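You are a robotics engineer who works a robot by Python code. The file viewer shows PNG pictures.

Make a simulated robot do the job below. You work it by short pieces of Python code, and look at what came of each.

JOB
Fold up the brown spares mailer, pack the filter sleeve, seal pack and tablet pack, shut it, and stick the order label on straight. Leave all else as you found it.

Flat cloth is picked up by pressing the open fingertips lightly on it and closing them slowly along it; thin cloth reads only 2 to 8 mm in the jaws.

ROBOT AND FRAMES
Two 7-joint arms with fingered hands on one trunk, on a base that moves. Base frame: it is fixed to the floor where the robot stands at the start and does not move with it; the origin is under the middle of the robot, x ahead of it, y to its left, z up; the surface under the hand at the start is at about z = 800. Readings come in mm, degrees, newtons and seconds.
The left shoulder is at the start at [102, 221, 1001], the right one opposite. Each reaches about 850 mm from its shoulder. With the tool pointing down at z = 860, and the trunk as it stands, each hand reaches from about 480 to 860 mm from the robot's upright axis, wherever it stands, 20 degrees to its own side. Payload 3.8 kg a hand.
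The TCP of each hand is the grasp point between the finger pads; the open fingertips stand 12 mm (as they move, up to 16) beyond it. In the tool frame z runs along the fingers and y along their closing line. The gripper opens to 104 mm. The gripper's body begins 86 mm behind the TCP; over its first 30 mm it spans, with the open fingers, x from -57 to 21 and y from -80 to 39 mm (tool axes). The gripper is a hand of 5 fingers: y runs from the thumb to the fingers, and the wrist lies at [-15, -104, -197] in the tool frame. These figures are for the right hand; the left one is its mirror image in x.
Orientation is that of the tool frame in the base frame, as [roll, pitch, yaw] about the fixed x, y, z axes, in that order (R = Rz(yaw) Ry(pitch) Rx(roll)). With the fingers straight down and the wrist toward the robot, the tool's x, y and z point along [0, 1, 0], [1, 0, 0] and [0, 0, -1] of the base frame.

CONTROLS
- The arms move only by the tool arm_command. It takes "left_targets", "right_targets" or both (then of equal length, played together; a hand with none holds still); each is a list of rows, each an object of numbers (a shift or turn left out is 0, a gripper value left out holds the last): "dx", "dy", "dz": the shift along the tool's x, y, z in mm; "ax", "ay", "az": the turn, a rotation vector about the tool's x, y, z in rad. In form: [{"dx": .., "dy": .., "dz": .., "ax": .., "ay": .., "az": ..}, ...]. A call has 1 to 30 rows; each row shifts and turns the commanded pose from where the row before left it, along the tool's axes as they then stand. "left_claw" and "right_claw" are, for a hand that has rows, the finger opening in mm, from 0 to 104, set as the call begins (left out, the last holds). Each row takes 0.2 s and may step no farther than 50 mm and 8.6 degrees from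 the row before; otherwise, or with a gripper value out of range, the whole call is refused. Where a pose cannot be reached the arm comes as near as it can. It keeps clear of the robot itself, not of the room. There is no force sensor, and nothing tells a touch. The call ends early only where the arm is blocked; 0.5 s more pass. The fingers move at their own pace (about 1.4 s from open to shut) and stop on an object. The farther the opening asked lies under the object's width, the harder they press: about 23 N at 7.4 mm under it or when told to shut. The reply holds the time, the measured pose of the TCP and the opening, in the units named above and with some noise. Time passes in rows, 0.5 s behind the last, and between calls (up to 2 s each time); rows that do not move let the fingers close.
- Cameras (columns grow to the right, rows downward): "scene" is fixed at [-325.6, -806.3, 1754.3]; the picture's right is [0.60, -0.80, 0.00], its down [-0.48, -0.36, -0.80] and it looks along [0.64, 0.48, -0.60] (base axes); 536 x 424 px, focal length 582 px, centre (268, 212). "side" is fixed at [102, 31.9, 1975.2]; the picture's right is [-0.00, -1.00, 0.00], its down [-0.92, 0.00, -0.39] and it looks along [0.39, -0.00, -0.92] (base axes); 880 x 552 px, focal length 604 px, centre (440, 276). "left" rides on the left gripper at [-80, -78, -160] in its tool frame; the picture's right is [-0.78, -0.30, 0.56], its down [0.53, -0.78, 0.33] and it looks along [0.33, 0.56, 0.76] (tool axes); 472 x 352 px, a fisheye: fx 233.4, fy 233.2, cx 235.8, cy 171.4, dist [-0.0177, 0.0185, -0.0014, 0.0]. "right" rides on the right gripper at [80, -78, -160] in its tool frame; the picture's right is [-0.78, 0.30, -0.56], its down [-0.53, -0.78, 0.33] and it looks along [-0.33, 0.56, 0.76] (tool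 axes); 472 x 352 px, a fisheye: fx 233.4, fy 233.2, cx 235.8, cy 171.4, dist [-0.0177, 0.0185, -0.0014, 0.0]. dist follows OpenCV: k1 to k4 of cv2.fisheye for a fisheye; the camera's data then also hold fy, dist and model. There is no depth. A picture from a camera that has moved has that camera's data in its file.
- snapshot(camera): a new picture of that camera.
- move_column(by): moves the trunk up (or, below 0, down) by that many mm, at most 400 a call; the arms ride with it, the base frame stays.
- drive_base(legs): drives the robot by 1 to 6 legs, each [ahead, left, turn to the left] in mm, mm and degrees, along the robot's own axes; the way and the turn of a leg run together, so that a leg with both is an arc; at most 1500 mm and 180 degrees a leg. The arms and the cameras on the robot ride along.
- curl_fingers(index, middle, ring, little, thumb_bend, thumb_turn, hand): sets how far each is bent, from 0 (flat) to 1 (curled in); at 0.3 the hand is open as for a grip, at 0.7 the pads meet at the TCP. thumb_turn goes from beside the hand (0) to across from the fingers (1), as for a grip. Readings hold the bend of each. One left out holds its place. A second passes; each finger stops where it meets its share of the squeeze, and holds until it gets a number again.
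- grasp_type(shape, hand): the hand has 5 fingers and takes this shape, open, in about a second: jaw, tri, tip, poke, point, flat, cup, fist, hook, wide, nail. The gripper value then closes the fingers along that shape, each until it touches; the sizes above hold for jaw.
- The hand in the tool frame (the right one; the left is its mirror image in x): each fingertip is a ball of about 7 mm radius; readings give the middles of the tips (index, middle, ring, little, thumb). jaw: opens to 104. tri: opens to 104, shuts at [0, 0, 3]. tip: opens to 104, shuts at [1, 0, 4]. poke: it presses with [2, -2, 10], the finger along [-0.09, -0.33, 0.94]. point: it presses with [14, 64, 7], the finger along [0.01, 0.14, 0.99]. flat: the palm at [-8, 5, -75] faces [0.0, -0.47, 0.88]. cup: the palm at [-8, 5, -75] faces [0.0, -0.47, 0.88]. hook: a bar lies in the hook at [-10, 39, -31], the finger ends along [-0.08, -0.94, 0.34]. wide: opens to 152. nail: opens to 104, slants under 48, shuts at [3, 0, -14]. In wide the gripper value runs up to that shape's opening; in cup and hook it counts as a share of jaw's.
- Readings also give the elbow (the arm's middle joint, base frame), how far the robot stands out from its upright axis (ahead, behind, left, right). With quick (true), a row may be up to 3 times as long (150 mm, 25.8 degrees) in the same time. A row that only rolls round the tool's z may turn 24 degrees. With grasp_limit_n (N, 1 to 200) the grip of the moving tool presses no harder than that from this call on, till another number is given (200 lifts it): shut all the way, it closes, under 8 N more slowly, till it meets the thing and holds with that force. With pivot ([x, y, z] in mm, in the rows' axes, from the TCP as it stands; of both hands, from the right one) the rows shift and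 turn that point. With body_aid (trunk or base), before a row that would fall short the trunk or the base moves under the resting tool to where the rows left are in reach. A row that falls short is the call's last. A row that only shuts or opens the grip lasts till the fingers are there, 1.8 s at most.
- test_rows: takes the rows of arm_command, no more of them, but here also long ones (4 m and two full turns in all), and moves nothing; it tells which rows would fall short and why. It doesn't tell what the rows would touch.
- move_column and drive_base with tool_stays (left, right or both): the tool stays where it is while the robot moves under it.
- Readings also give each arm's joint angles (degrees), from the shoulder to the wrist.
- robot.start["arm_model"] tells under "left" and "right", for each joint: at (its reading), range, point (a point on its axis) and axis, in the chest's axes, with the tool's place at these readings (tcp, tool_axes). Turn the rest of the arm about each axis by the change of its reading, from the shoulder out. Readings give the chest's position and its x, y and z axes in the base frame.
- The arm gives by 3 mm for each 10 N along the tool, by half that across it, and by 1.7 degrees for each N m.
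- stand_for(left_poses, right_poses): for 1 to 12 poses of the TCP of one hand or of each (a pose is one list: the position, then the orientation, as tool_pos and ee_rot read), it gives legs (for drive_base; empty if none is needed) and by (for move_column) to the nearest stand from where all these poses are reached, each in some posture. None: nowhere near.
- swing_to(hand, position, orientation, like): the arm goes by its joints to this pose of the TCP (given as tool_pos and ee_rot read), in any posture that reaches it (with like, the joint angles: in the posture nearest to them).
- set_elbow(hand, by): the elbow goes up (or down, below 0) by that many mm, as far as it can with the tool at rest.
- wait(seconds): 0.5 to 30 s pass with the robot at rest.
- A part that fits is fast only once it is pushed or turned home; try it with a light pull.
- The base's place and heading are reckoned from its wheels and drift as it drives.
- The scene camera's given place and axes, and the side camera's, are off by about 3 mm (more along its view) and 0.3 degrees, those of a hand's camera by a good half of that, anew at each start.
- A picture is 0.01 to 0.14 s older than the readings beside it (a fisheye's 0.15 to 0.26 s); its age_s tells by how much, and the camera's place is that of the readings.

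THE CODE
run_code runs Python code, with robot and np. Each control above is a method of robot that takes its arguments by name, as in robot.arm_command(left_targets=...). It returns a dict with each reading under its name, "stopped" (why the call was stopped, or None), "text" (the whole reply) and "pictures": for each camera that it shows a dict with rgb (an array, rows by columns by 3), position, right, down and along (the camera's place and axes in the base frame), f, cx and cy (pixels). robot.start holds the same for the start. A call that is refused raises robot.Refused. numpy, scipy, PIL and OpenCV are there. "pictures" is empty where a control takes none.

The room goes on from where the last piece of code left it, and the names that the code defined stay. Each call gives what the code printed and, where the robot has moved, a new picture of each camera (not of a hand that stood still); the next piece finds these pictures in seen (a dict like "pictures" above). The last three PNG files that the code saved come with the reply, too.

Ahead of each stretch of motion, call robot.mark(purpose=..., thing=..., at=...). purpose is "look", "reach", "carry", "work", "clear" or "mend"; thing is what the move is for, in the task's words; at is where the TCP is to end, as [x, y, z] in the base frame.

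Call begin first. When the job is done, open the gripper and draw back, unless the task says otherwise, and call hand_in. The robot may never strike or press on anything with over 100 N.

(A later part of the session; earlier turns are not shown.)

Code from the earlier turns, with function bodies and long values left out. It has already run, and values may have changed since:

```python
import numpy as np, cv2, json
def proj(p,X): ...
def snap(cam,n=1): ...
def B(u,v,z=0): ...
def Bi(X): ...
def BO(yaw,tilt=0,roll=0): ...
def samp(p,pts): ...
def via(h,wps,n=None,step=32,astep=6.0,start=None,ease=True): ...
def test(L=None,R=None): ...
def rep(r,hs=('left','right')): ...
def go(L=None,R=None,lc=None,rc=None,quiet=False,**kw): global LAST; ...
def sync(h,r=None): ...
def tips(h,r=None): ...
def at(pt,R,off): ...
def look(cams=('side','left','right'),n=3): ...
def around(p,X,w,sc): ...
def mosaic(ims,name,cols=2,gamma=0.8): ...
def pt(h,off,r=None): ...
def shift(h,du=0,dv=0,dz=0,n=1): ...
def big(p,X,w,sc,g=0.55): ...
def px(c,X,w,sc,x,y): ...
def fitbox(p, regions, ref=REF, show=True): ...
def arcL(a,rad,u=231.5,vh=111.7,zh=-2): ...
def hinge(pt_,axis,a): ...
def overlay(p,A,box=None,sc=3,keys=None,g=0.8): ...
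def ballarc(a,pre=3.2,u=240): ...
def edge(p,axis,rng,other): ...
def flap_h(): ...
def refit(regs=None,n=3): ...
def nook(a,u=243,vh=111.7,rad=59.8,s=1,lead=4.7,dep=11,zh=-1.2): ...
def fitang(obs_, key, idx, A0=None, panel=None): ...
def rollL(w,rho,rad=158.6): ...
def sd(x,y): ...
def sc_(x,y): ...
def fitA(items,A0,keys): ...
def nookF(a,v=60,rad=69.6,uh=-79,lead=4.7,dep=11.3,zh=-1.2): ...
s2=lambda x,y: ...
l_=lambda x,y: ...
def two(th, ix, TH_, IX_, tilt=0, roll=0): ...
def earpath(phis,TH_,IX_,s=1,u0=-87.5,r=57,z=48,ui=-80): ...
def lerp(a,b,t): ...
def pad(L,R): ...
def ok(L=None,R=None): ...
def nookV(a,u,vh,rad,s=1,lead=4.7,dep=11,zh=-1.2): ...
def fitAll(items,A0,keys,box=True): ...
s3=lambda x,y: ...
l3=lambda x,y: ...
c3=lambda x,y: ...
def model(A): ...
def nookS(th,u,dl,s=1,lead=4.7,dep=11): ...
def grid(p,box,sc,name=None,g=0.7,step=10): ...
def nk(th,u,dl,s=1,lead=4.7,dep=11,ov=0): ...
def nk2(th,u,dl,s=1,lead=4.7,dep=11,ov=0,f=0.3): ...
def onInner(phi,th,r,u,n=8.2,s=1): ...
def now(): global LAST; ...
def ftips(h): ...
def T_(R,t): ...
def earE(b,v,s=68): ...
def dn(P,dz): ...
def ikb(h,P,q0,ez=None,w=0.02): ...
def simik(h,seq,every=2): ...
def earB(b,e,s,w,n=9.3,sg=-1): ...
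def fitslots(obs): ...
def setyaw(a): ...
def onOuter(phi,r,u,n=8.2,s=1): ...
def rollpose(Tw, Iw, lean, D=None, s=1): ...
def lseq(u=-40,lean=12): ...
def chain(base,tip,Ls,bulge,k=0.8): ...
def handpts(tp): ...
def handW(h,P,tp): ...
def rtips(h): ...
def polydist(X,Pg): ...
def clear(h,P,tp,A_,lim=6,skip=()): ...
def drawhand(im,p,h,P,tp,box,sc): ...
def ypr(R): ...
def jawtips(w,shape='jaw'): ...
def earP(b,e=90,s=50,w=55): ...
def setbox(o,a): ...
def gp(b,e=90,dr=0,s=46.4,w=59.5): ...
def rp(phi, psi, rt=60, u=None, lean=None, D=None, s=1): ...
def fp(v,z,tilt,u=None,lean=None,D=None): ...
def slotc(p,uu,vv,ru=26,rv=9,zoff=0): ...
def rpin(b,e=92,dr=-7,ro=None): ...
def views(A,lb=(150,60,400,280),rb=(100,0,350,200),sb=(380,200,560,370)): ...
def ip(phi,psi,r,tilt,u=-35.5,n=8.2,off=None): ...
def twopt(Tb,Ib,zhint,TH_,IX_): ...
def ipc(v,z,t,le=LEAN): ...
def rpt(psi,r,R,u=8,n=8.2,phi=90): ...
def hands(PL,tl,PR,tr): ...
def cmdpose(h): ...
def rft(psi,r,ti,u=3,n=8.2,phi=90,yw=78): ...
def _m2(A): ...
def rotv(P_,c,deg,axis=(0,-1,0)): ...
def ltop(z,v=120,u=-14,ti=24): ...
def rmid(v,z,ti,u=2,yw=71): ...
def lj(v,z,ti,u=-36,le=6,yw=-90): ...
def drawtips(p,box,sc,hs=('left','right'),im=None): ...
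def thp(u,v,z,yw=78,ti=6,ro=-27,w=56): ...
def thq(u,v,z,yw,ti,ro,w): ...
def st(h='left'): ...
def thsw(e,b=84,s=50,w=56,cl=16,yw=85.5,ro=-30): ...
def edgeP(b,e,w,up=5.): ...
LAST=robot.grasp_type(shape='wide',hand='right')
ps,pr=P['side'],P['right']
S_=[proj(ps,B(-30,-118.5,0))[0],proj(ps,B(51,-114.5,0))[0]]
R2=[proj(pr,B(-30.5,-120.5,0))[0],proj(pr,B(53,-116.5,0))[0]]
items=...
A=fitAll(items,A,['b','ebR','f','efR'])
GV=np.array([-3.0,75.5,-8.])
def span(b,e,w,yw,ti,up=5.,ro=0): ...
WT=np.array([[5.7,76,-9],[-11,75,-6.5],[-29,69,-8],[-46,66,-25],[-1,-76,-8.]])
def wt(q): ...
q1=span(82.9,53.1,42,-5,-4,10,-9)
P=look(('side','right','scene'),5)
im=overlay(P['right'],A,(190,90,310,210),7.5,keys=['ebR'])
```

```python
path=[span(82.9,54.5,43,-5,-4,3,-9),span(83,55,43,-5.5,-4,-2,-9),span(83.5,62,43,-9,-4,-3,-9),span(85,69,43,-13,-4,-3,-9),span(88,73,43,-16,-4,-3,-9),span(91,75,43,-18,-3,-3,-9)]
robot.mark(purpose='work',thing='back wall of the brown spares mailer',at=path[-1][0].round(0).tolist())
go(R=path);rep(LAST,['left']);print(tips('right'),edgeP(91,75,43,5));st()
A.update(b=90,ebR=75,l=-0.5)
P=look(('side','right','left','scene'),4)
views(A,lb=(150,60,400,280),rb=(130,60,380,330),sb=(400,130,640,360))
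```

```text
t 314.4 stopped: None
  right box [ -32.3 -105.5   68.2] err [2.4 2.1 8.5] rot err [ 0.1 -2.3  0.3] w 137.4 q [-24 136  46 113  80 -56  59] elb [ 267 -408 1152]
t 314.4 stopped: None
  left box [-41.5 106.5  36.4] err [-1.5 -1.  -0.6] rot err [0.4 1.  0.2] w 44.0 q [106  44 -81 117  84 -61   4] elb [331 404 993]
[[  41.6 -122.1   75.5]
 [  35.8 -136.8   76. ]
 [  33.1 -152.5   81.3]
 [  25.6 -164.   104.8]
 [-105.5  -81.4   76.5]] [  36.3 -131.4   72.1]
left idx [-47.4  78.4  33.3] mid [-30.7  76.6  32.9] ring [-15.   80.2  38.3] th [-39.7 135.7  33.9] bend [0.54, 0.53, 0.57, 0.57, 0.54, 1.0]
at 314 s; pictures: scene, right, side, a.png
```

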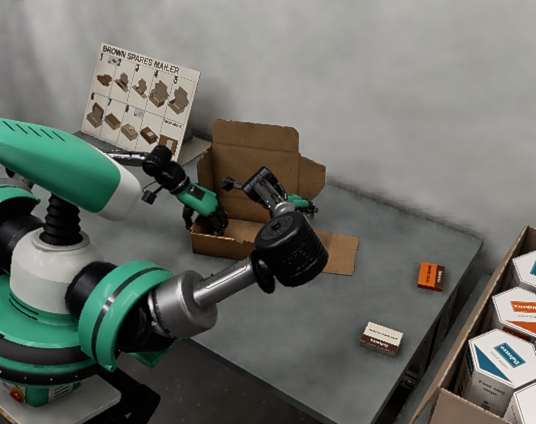

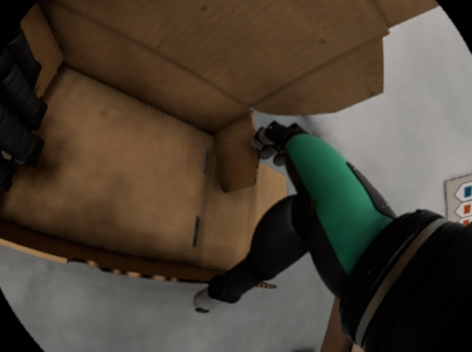

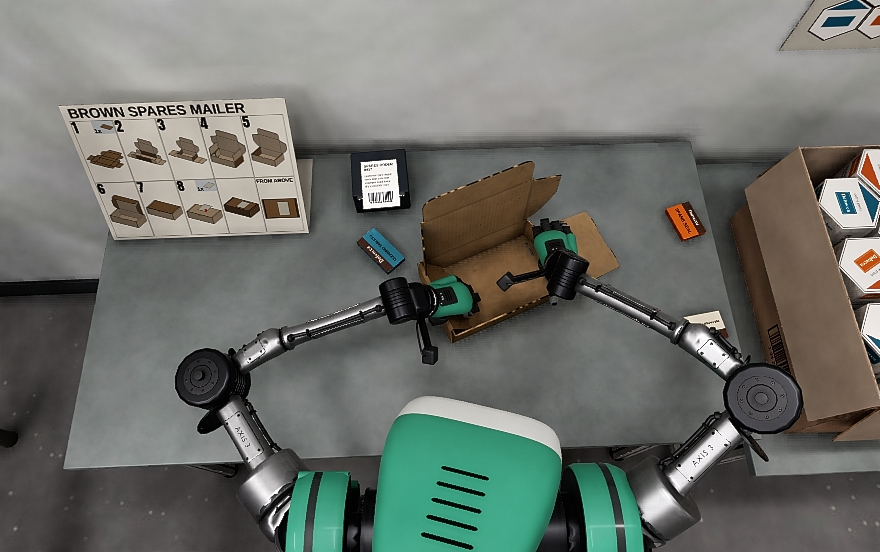

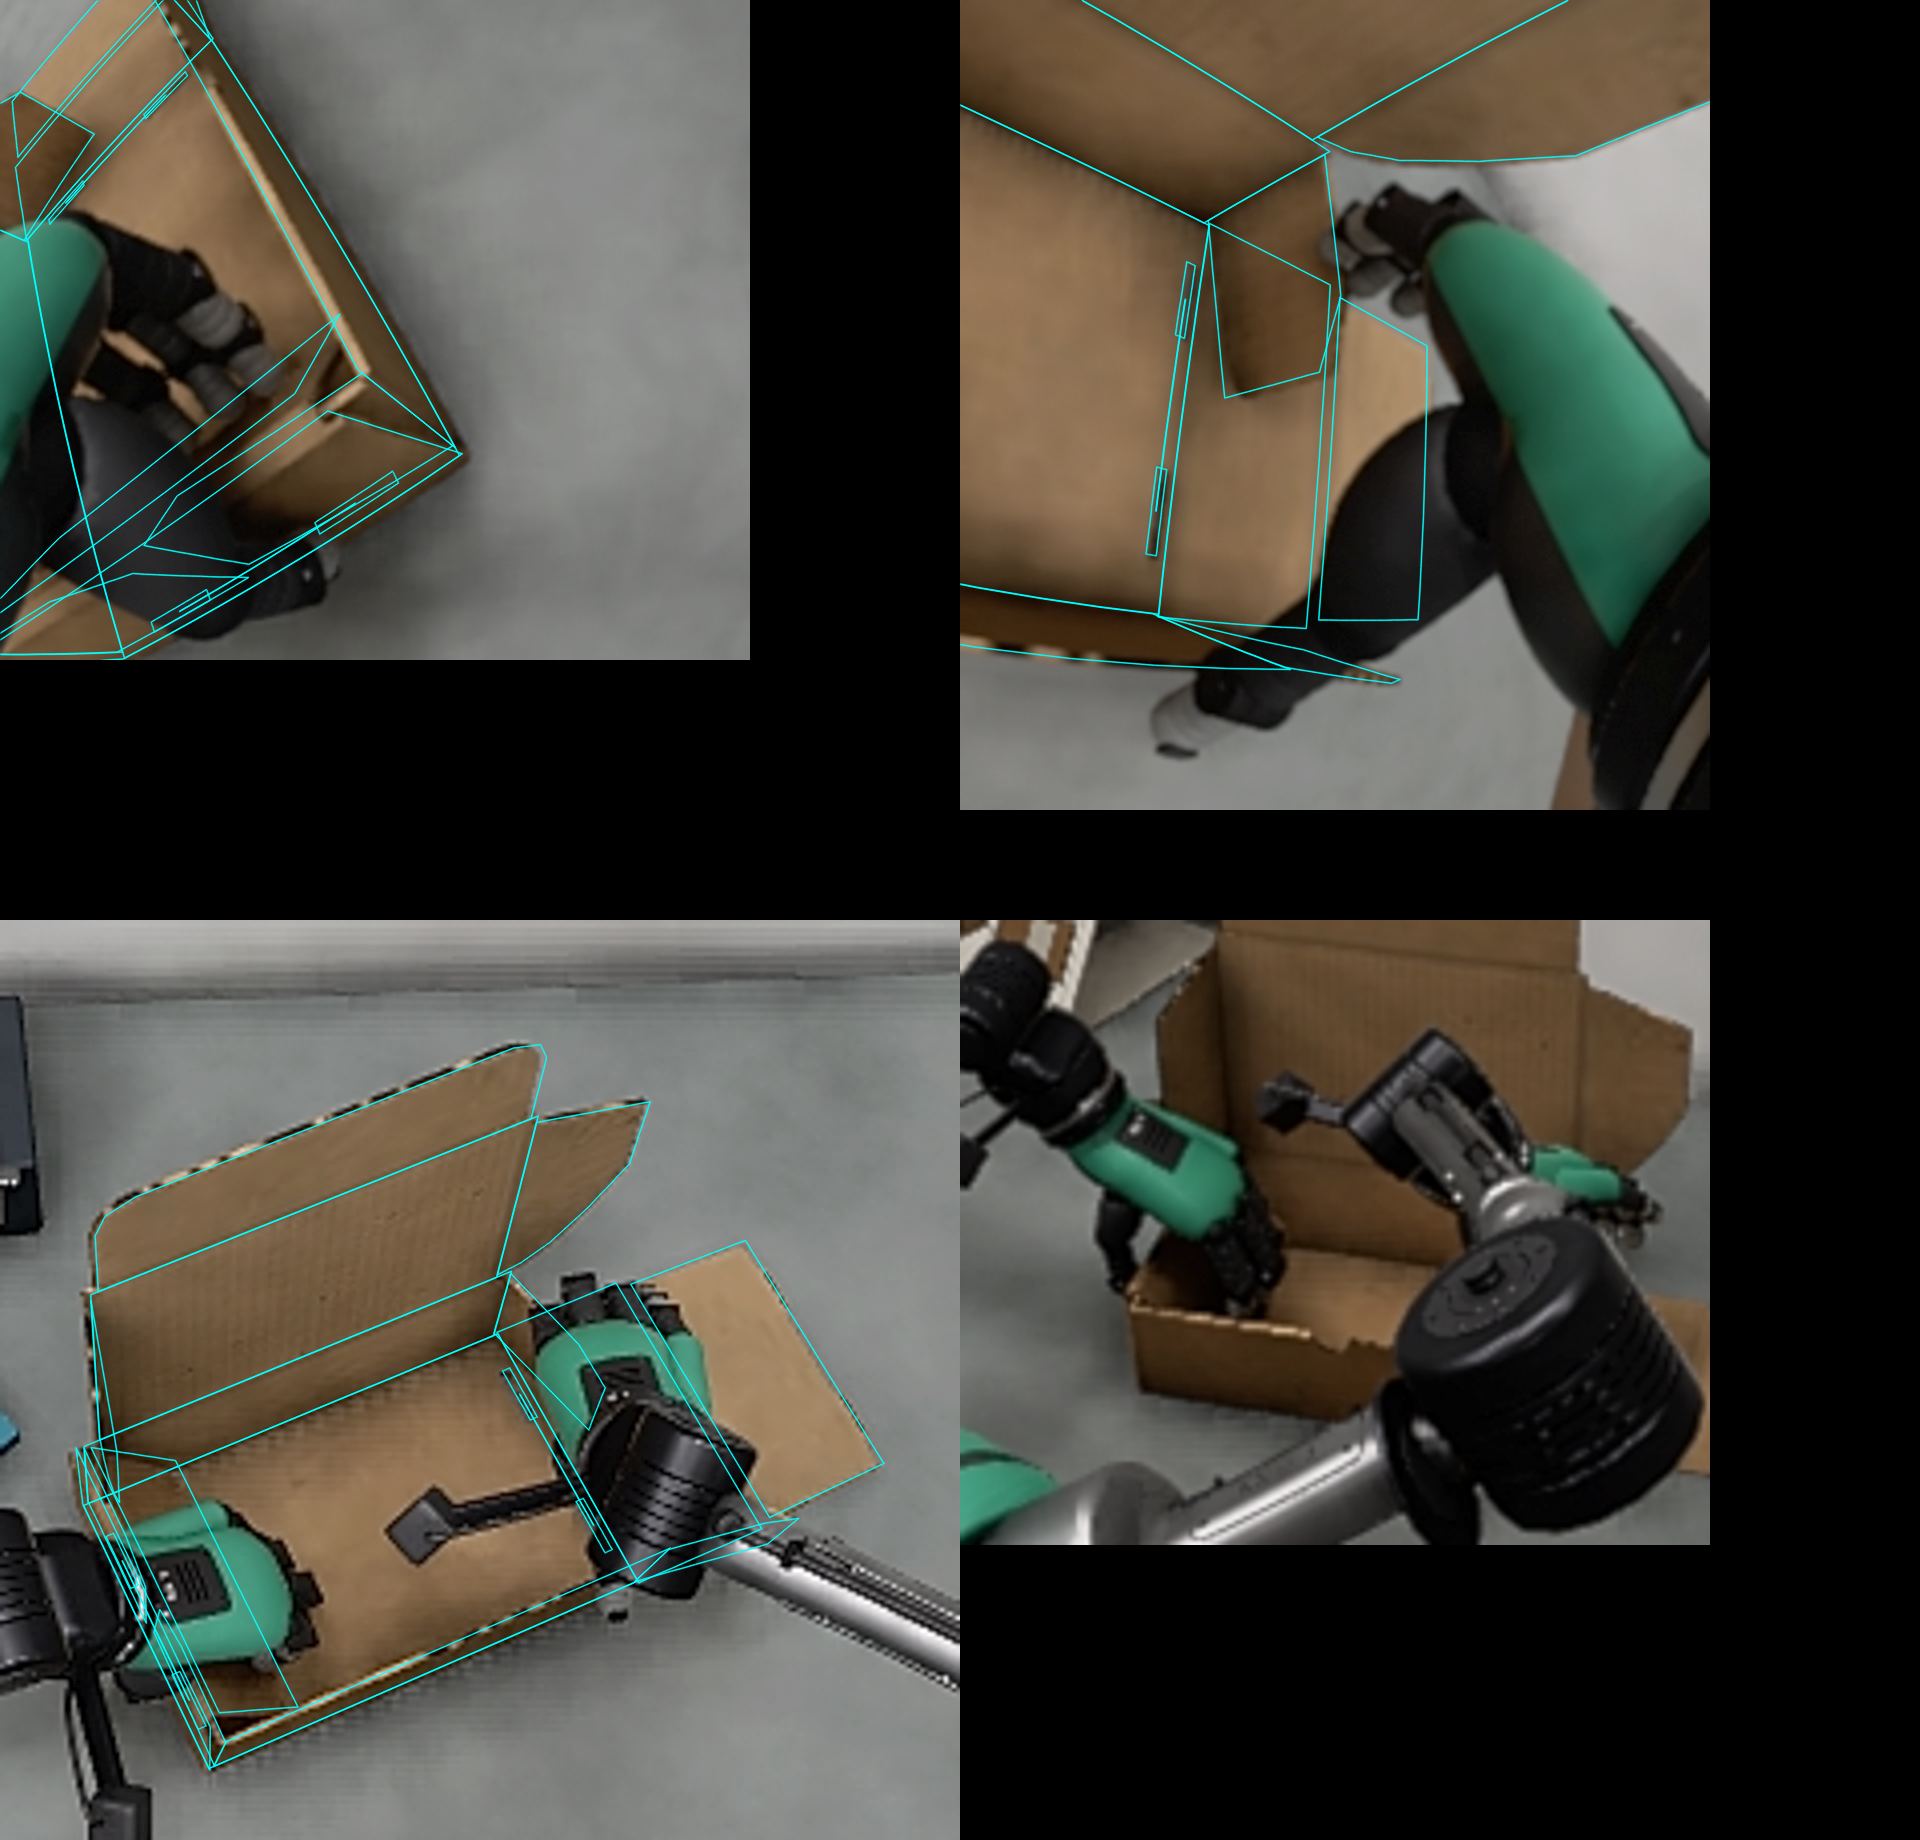

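```python
print(LAST['right_bend'])
robot.mark(purpose='work',thing='front wall of the brown spares mailer',at=span(91,75,43,-18,2,-3,-9)[0].round(0).tolist())
go(R=[span(91,75,43,-18,-0.5,-3,-9),span(91,75,43,-18,2,-3,-9)]);print(tips('right'))
LAST=robot.curl_fingers(thumb_bend=0.32,hand='right');rep(LAST);print(tips('right'),rtips('right')[4],LAST['right_bend'])
A.update(f=89)
LAST=robot.wait(seconds=0.5) if False else LAST
P=look(('side','right','left','scene'),4)
views(A,lb=(150,60,400,280),rb=(130,60,380,330),sb=(400,130,640,360))
```

```text
[0.19, 0.21, 0.19, 0.09, 0.0, 1.0]
t 315.3 stopped: None
  right box [ -32.4 -105.7   61.8] err [1.8 1.7 8.7] rot err [-0.2 -2.1  0.1] w 136.0 q [-23 134  44 117  71 -55  66] elb [ 267 -416 1151]
[[  40.  -120.    73.9]
 [  35.2 -137.9   75.1]
 [  31.6 -152.4   81.3]
 [  22.3 -163.2  104.4]
 [-106.   -81.4   63.7]]
t 316.7 stopped: None
  left box [-37.6 106.3  36.4] err [ 2.1  0.4 -0.6] rot err [0.3 1.2 0.1] w 43.3 q [106  44 -81 117  84 -61   4] elb [331 404 998]
  right box [ -34.9 -106.5   55.9] err [-0.2  0.   2.8] rot err [-0.5 -0.   0.3] w 102.1 q [-24 135  44 116  73 -55  64] elb [ 267 -415 1145]
[[  32.  -117.1   60.9]
 [  34.7 -138.5   67.4]
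 [  29.8 -153.2   72.7]
 [  21.4 -164.2   96. ]
 [ -85.3 -115.2   57.2]] [-23.8 -45.3   1.1] [0.26, 0.21, 0.19, 0.09, 0.32, 1.0]
at 317 s; pictures: scene, right, side, a.png
```

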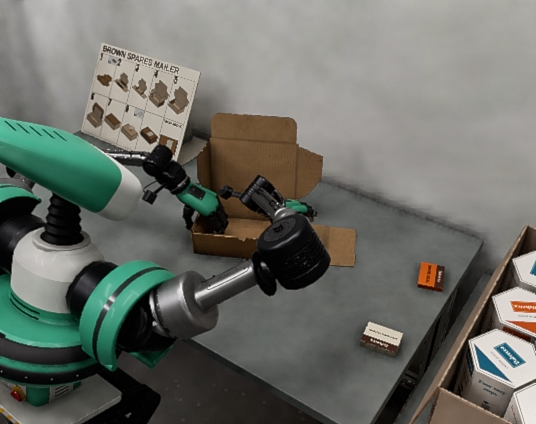

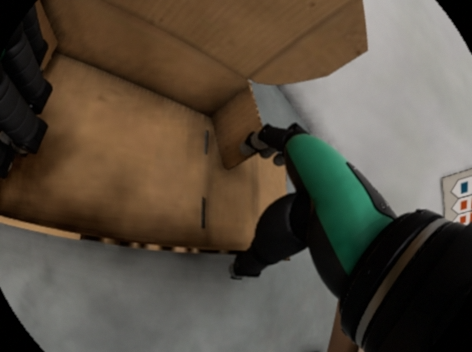

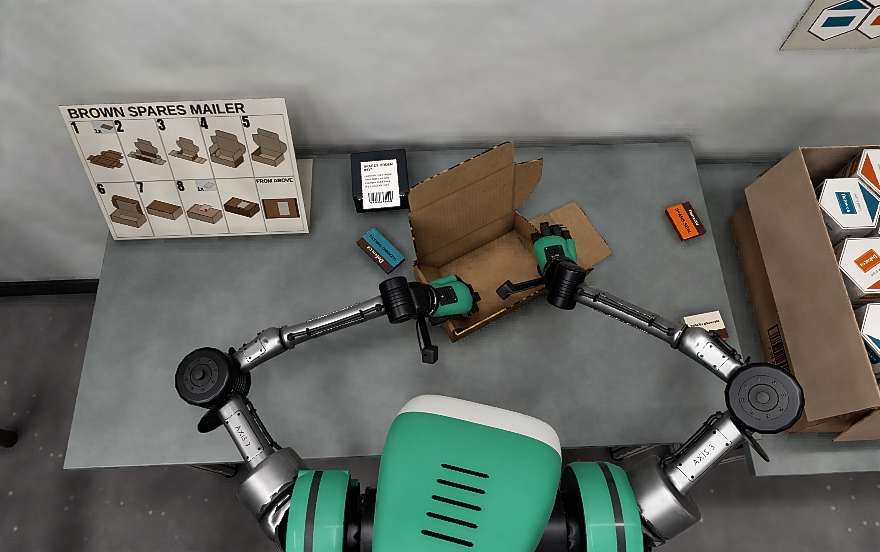

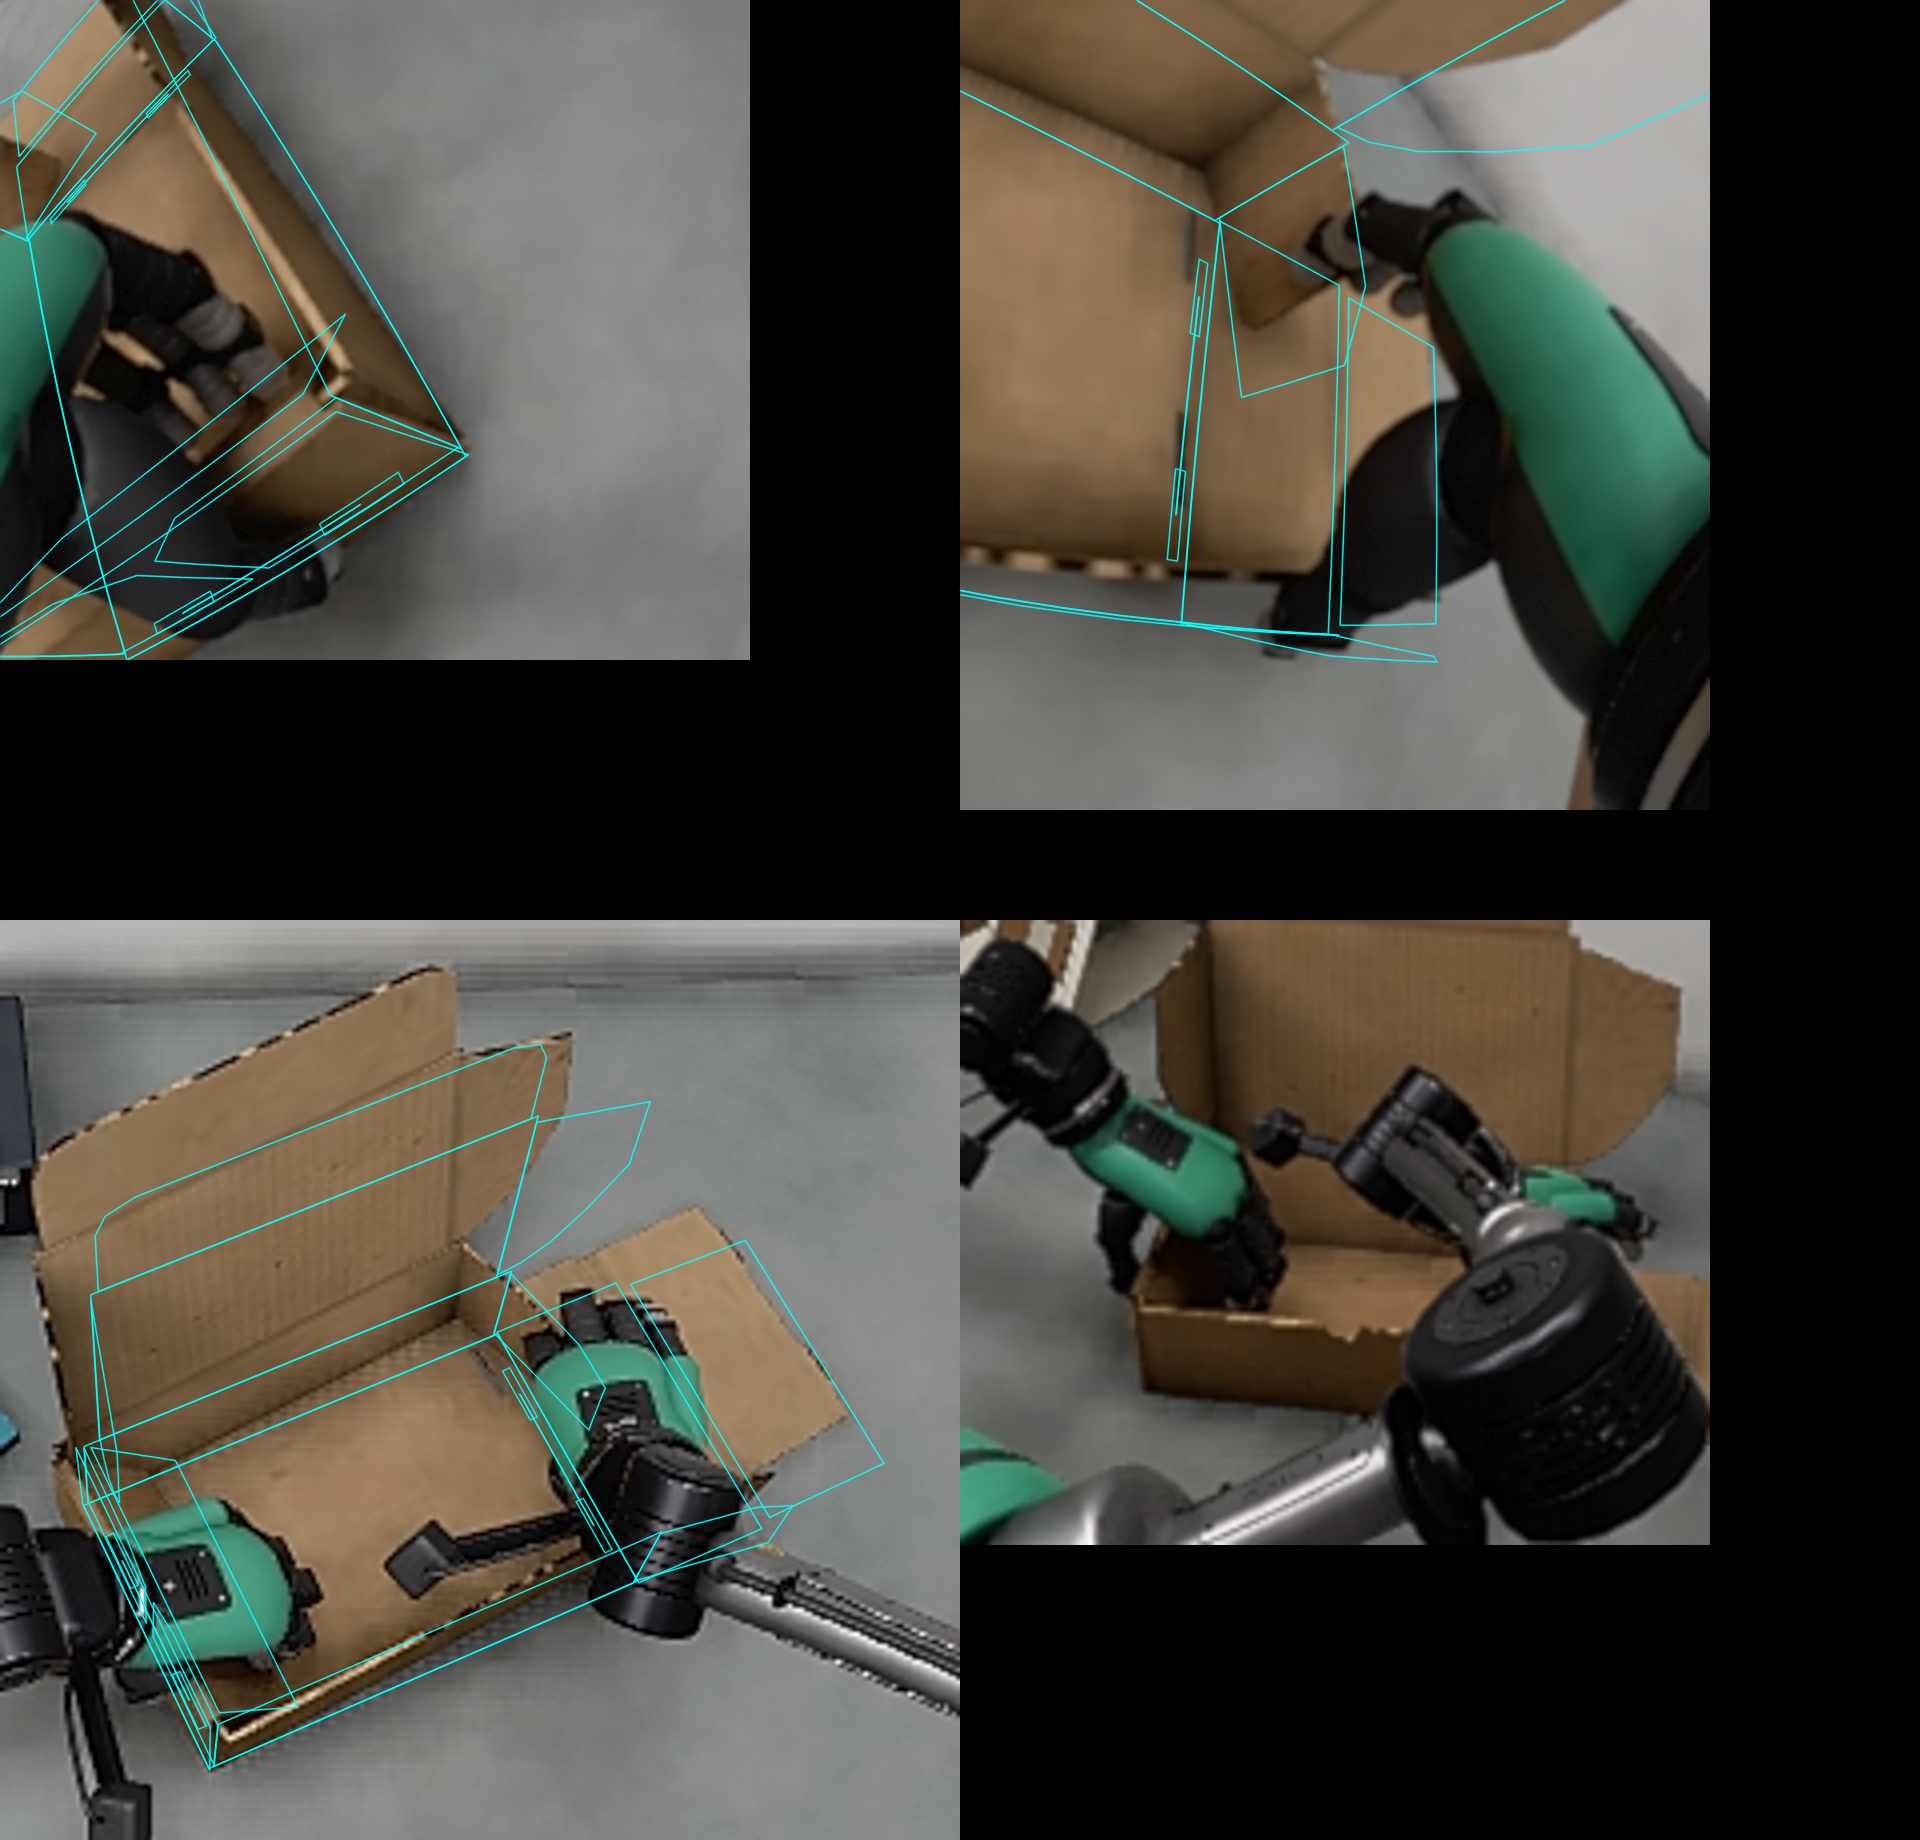

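```python
P=look(('side','right','left'),6)
mosaic([grid(P['right'],(180,60,330,290),4.3,g=0.75),grid(P['side'],(490,190,620,300),7.5,g=0.75),grid(P['side'],(405,260,505,350),9,g=0.75),grid(P['left'],(215,150,315,240),9,g=0.65)],'a.png',gamma=1,cols=2)
print(ftips('right'),LAST['text'])
```

```text
[[  33.4 -116.    59. ]
 [  35.6 -137.9   66. ]
 [  30.  -152.9   72. ]
 [  21.9 -163.5   95. ]
 [ -87.6 -112.    56. ]] t: 316.7
left_tool_pos: [497.0, 8.6, 836.4]
left_ee_rot: [-179.3, -5.0, 21.5]
left_width: 43.3
left_shape: jaw
left_bend: [0.54, 0.53, 0.57, 0.57, 0.54, 1.0]
left_fingertips: [[-5.1, 27.7, 4.6], [11.8, 29.4, 4.2], [27.7, 25.1, 0.3], [41.7, 26.3, -12.0], [0.2, -29.2, 2.9]]
left_joint angles: [106.2, 44.2, -81.1, 117.2, 83.6, -61.3, 4.5]
left_elbow: [331.1, 403.6, 998.1]
right_tool_pos: [586.8, -184.3, 855.9]
right_ee_rot: [178.0, 9.5, 96.2]
right_width: 102.1
right_shape: fingers
right_bend: [0.26, 0.21, 0.19, 0.09, 0.32, 1.0]
right_fingertips: [[9.6, 67.1, -4.3], [-10.7, 76.4, -7.2], [-26.8, 76.4, -9.9], [-43.6, 72.5, -30.9], [-23.8, -45.3, 1.1]]
right_joint angles: [-24.0, 134.8, 44.2, 116.4, 73.4, -55.0, 64.3]
right_elbow: [266.7, -414.8, 1145.1]
trunk travel left (down, up): [-101.0, 356.0]
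robot x, y, heading: [-2.4, 1.8, -0.0]
stands out: [678.0, 316.0, 468.0, 492.0]
chest position: [65.4, 0.7, 1013.8]
chest axes: [[0.9459, 0.0001, -0.3244], [-0.0001, 1.0, 0.0], [0.3244, 0.0, 0.9459]]
at 317 s; pictures: scene, side, a.png
```

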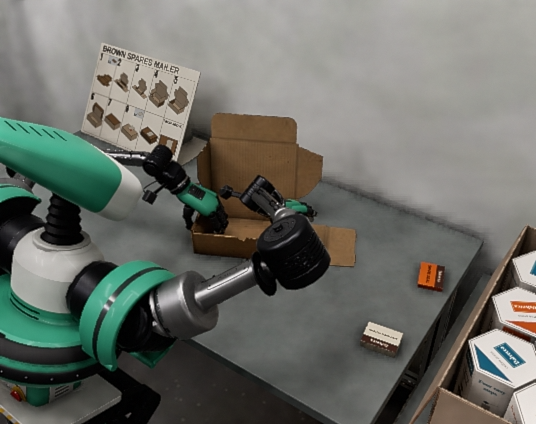

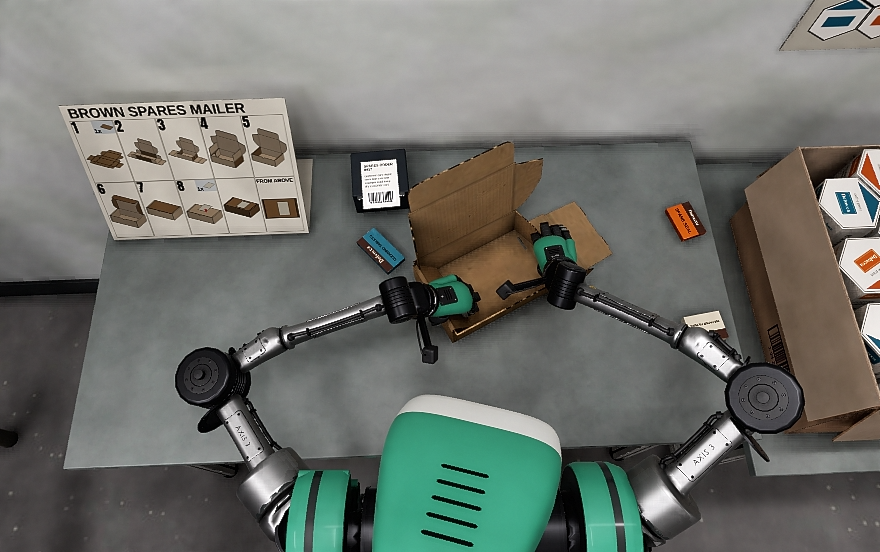

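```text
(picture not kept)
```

```python
ps,pr=P['side'],P['right']
items=[((ps,521.8,243.3),'slotRc',1),((pr,206.6,142.3),'slotRc',1),((pr,203.6,213),'slotRc',0),((ps,452.8,342.7),'sL',0),((ps,612.3,253.4),'iR',1),((ps,574.2,201.6),'iR',2),((ps,516,211.5),'ebR',4),((pr,227.5,169.7),'ebR',1),((pr,249.8,86),'ebR',4),((ps,457.5,334.3),'f',2)]
A=fitAll(items,A,['b','ebR','f'])
print(tips('right'),tips('left'))
q1=span(82.9,53,40,-5,-4,16,-9)
up=shift('right',0,-3,22)[0]
Rs=via('right',[up,q1],n=5)
print([wt(q)[[0,1,4]].round(0).tolist() for q in Rs])
```

```text
{'o': array([581.4, -64.4, 800. ]), 'a': np.float64(28.983281414432884)} {'dL': 76, 'b': 85.2, 'l': -0.5, 'f': 82.7, 'efL': 90, 'efR': -7.6, 'ebL': 90, 'iL': 141, 'sL': 89, 'ebR': 71.0} res [ 0.2 -0.6 -1.4 -0.4 -1.6  0.1  0.5 -0.4  0.8 -0.3  0.1 -1.1  0.6 -0.7  0.1  2.3 -0.1 -0.3 -0.   0. ]
[[  12.4 -123.7   60.9]
 [  13.3 -145.2   67.4]
 [   7.3 -159.4   72.7]
 [  -2.1 -169.7   96. ]
 [-104.4 -112.1   57.2]] [[-46.7  77.9  31. ]
 [-30.2  74.   32.9]
 [-14.3  76.2  38.2]
 [ -1.7  73.2  51.7]
 [-34.3 133.7  33.9]]
[[[19.0, -133.0, 84.0], [12.0, -148.0, 84.0], [-124.0, -80.0, 79.0]], [[24.0, -132.0, 88.0], [17.0, -148.0, 88.0], [-123.0, -90.0, 86.0]], [[34.0, -132.0, 89.0], [29.0, -148.0, 89.0], [-115.0, -105.0, 92.0]], [[47.0, -134.0, 88.0], [43.0, -150.0, 88.0], [-104.0, -119.0, 96.0]], [[57.0, -136.0, 87.0], [55.0, -152.0, 87.0], [-95.0, -129.0, 98.0]]]
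at 317 s; pictures: none, as the robot has not moved
```

```python
robot.mark(purpose='mend',thing='right back ear and front wall of the brown spares mailer',at=q1[0].round(0).tolist())
up=shift('right',0,-3,24)[0];q1=span(82.9,53,38,-5,-4,14,-9)
go(R=via('right',[up,span(82.9,53,38,-7,-4,24,-9),q1],n=7),rc=136);print(LAST['right_shape'],rtips('right'),tips('right'));rep(LAST,['left'])
A.update(b=82.9,f=81.8,ebR=53,l=-1)
P=look(('side','right','scene'),6)
mosaic([grid(P['right'],(150,80,310,260),5.5,g=0.75),grid(P['side'],(490,190,620,300),7.5,g=0.75),overlay(P['right'],A,(150,80,310,260),5.5,keys=['ebR','slotR']),grid(P['side'],(405,260,505,350),9,g=0.75)],'a.png',gamma=1)
```

```text
t 318.7 stopped: None
  right box [ -17.3 -134.2   84.1] err [0.3 1.  2.1] rot err [-0.5 -0.3  0.8] w 136.3 q [-29 136  50  99  96 -51  23] elb [ 282 -407 1137]
wide [[  6.3  74.5  -7.9]
 [-10.9  74.8  -7.1]
 [-26.8  76.4  -9.9]
 [-44.   71.  -31. ]
 [ -0.3 -75.8  -8.5]] [[  57.9 -132.2   85.7]
 [  57.  -149.3   87.7]
 [  57.9 -164.6   93. ]
 [  53.1 -177.8  117. ]
 [ -92.  -127.5   97.7]]
t 318.7 stopped: None
  left box [-38.6 104.8  36.3] err [ 2.   0.4 -0.7] rot err [0.3 1.2 0.1] w 43.0 q [106  44 -81 117  84 -61   4] elb [332 402 995]
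at 319 s; pictures: scene, right, side, a.png
```

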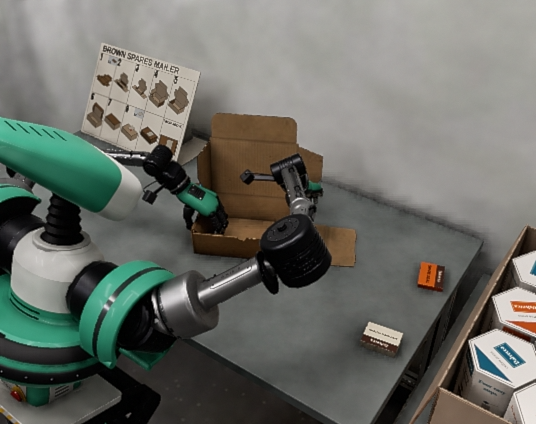

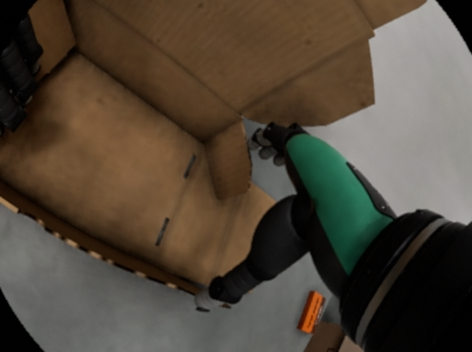

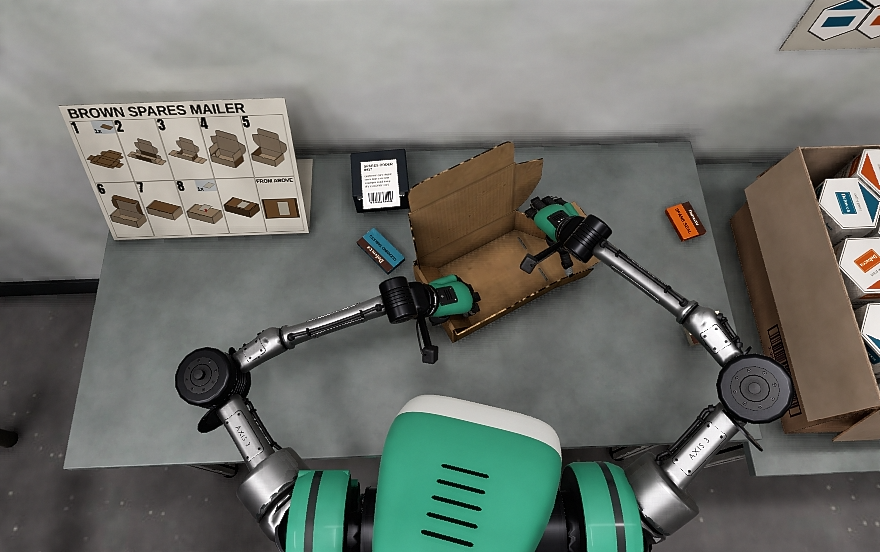

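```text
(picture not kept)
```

```python
P['left']=snap('left',6)
ps,pr=P['side'],P['right']
items=[((ps,521.8,243.3),'slotRc',1),((ps,543,274.4),'slotRc',0),((pr,189.8,166.5),'slotRc',1),((pr,162.2,231.8),'slotRc',0),((ps,452.8,342.7),'sL',0),((ps,574.2,201.6),'iR',2),((ps,516,211.5),'ebR',4),((pr,219,199.8),'ebR',1),((pr,249,191),'ebR',2),((pr,251.8,164),'ebR',3),((pr,241.5,121),'ebR',4),((ps,457.5,334.3),'f',2),((ps,593.7,268.3),'efR',2)]
A=fitAll(items,A,['b','ebR','f','efR'])
mosaic([grid(P['left'],(215,150,315,240),9,g=0.65),overlay(P['left'],A,(215,150,315,240),9,keys=['f','sL'])],'a.png',gamma=1)
print(tips('right'),tips('left'))
```

```text
{'o': array([579.7, -64. , 800. ]), 'a': np.float64(29.200867120159874)} {'dL': 76, 'b': 83.8, 'l': -1, 'f': 84.1, 'efL': 90, 'efR': -8.6, 'ebL': 90, 'iL': 141, 'sL': 89, 'ebR': 52.9} res [-0.1 -0.   0.   0.1 -0.2 -0.5 -0.6 -0.6  0.6  0.5 -0.3 -0.8 -0.2 -0.7 -0.8  0.7  0.3  0.4  1.6  2.7  0.5 -1.2 -0.4  0.2 -0.   0. ]
[[  58.6 -133.5   85.7]
 [  57.8 -150.6   87.7]
 [  58.5 -165.9   93. ]
 [  53.7 -179.1  117. ]
 [ -91.2 -128.3   97.7]] [[-45.9  76.4  31.9]
 [-28.8  73.1  32.8]
 [-12.8  75.2  38.1]
 [ -0.3  72.2  51.6]
 [-32.5 132.7  33.8]]
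at 319 s; pictures: a.png
```

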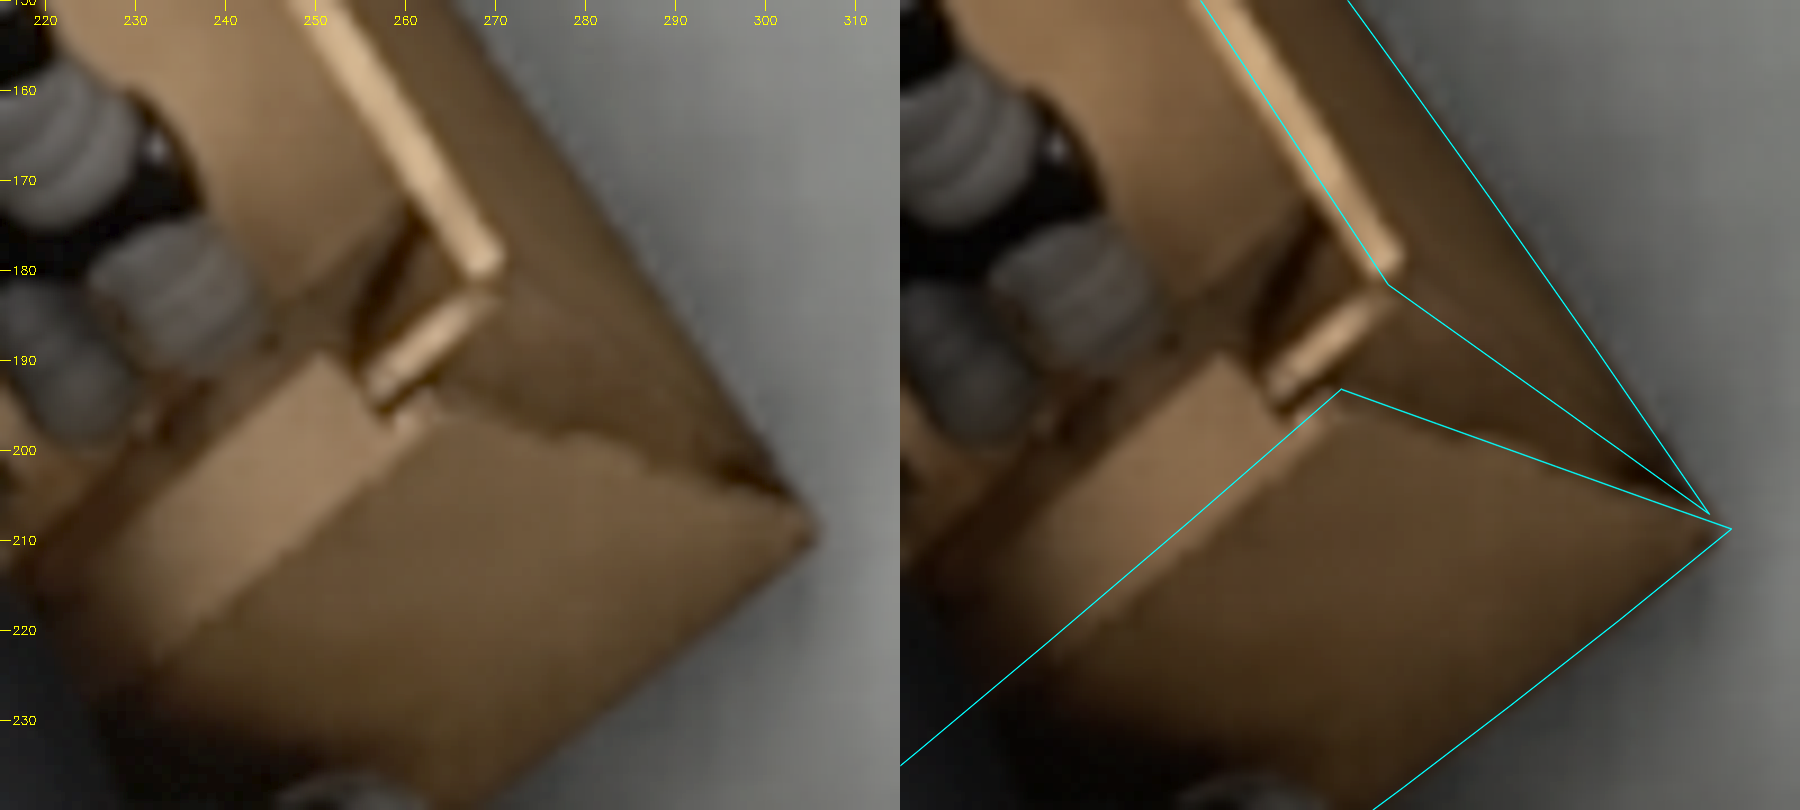

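```python
path=[span(83.8,53.5,39,-5,-4,4,-9),span(83.8,54,40,-5.5,-4,-2,-9),span(84,61,40,-9,-4,-3,-9),span(85.5,68,40,-13,-4,-3,-9),span(88,72,40,-16,-4,-3,-9),span(91,74,40,-18,-3,-3,-9),span(91.5,74,40,-18,-0.5,-3,-9),span(91.5,74,40,-18,1.5,-3,-9)]
robot.mark(purpose='work',thing='front and back walls of the brown spares mailer',at=path[-1][0].round(0).tolist())
go(R=path);rep(LAST,['left']);print(tips('right'),edgeP(91,74,40,5),LAST['right_bend'])
A.update(b=90,ebR=74,l=-0.5)
P=look(('side','right','left','scene'),4)
views(A,lb=(150,60,400,280),rb=(130,60,380,330),sb=(400,130,640,360))
```

```text
t 320.8 stopped: None
  right box [ -29.7 -104.2   62.4] err [1.2 3.2 8.9] rot err [-0.1 -1.9  0.3] w 135.7 q [-29 134  49 113  73 -53  58] elb [ 278 -412 1135]
t 320.8 stopped: None
  left box [-39.5 104.1  36.8] err [-0.4 -0.6 -0.2] rot err [0.4 1.  0.2] w 43.2 q [106  44 -81 117  84 -61   4] elb [330 404 994]
[[  44.7 -120.5   73.8]
 [  37.9 -134.6   74.5]
 [  34.7 -150.7   81. ]
 [  24.2 -161.5  104.3]
 [-102.   -79.5   66.2]] [  39.4 -131.3   72.2] [0.2, 0.22, 0.19, 0.1, 0.0, 1.0]
at 321 s; pictures: scene, right, side, a.png
```

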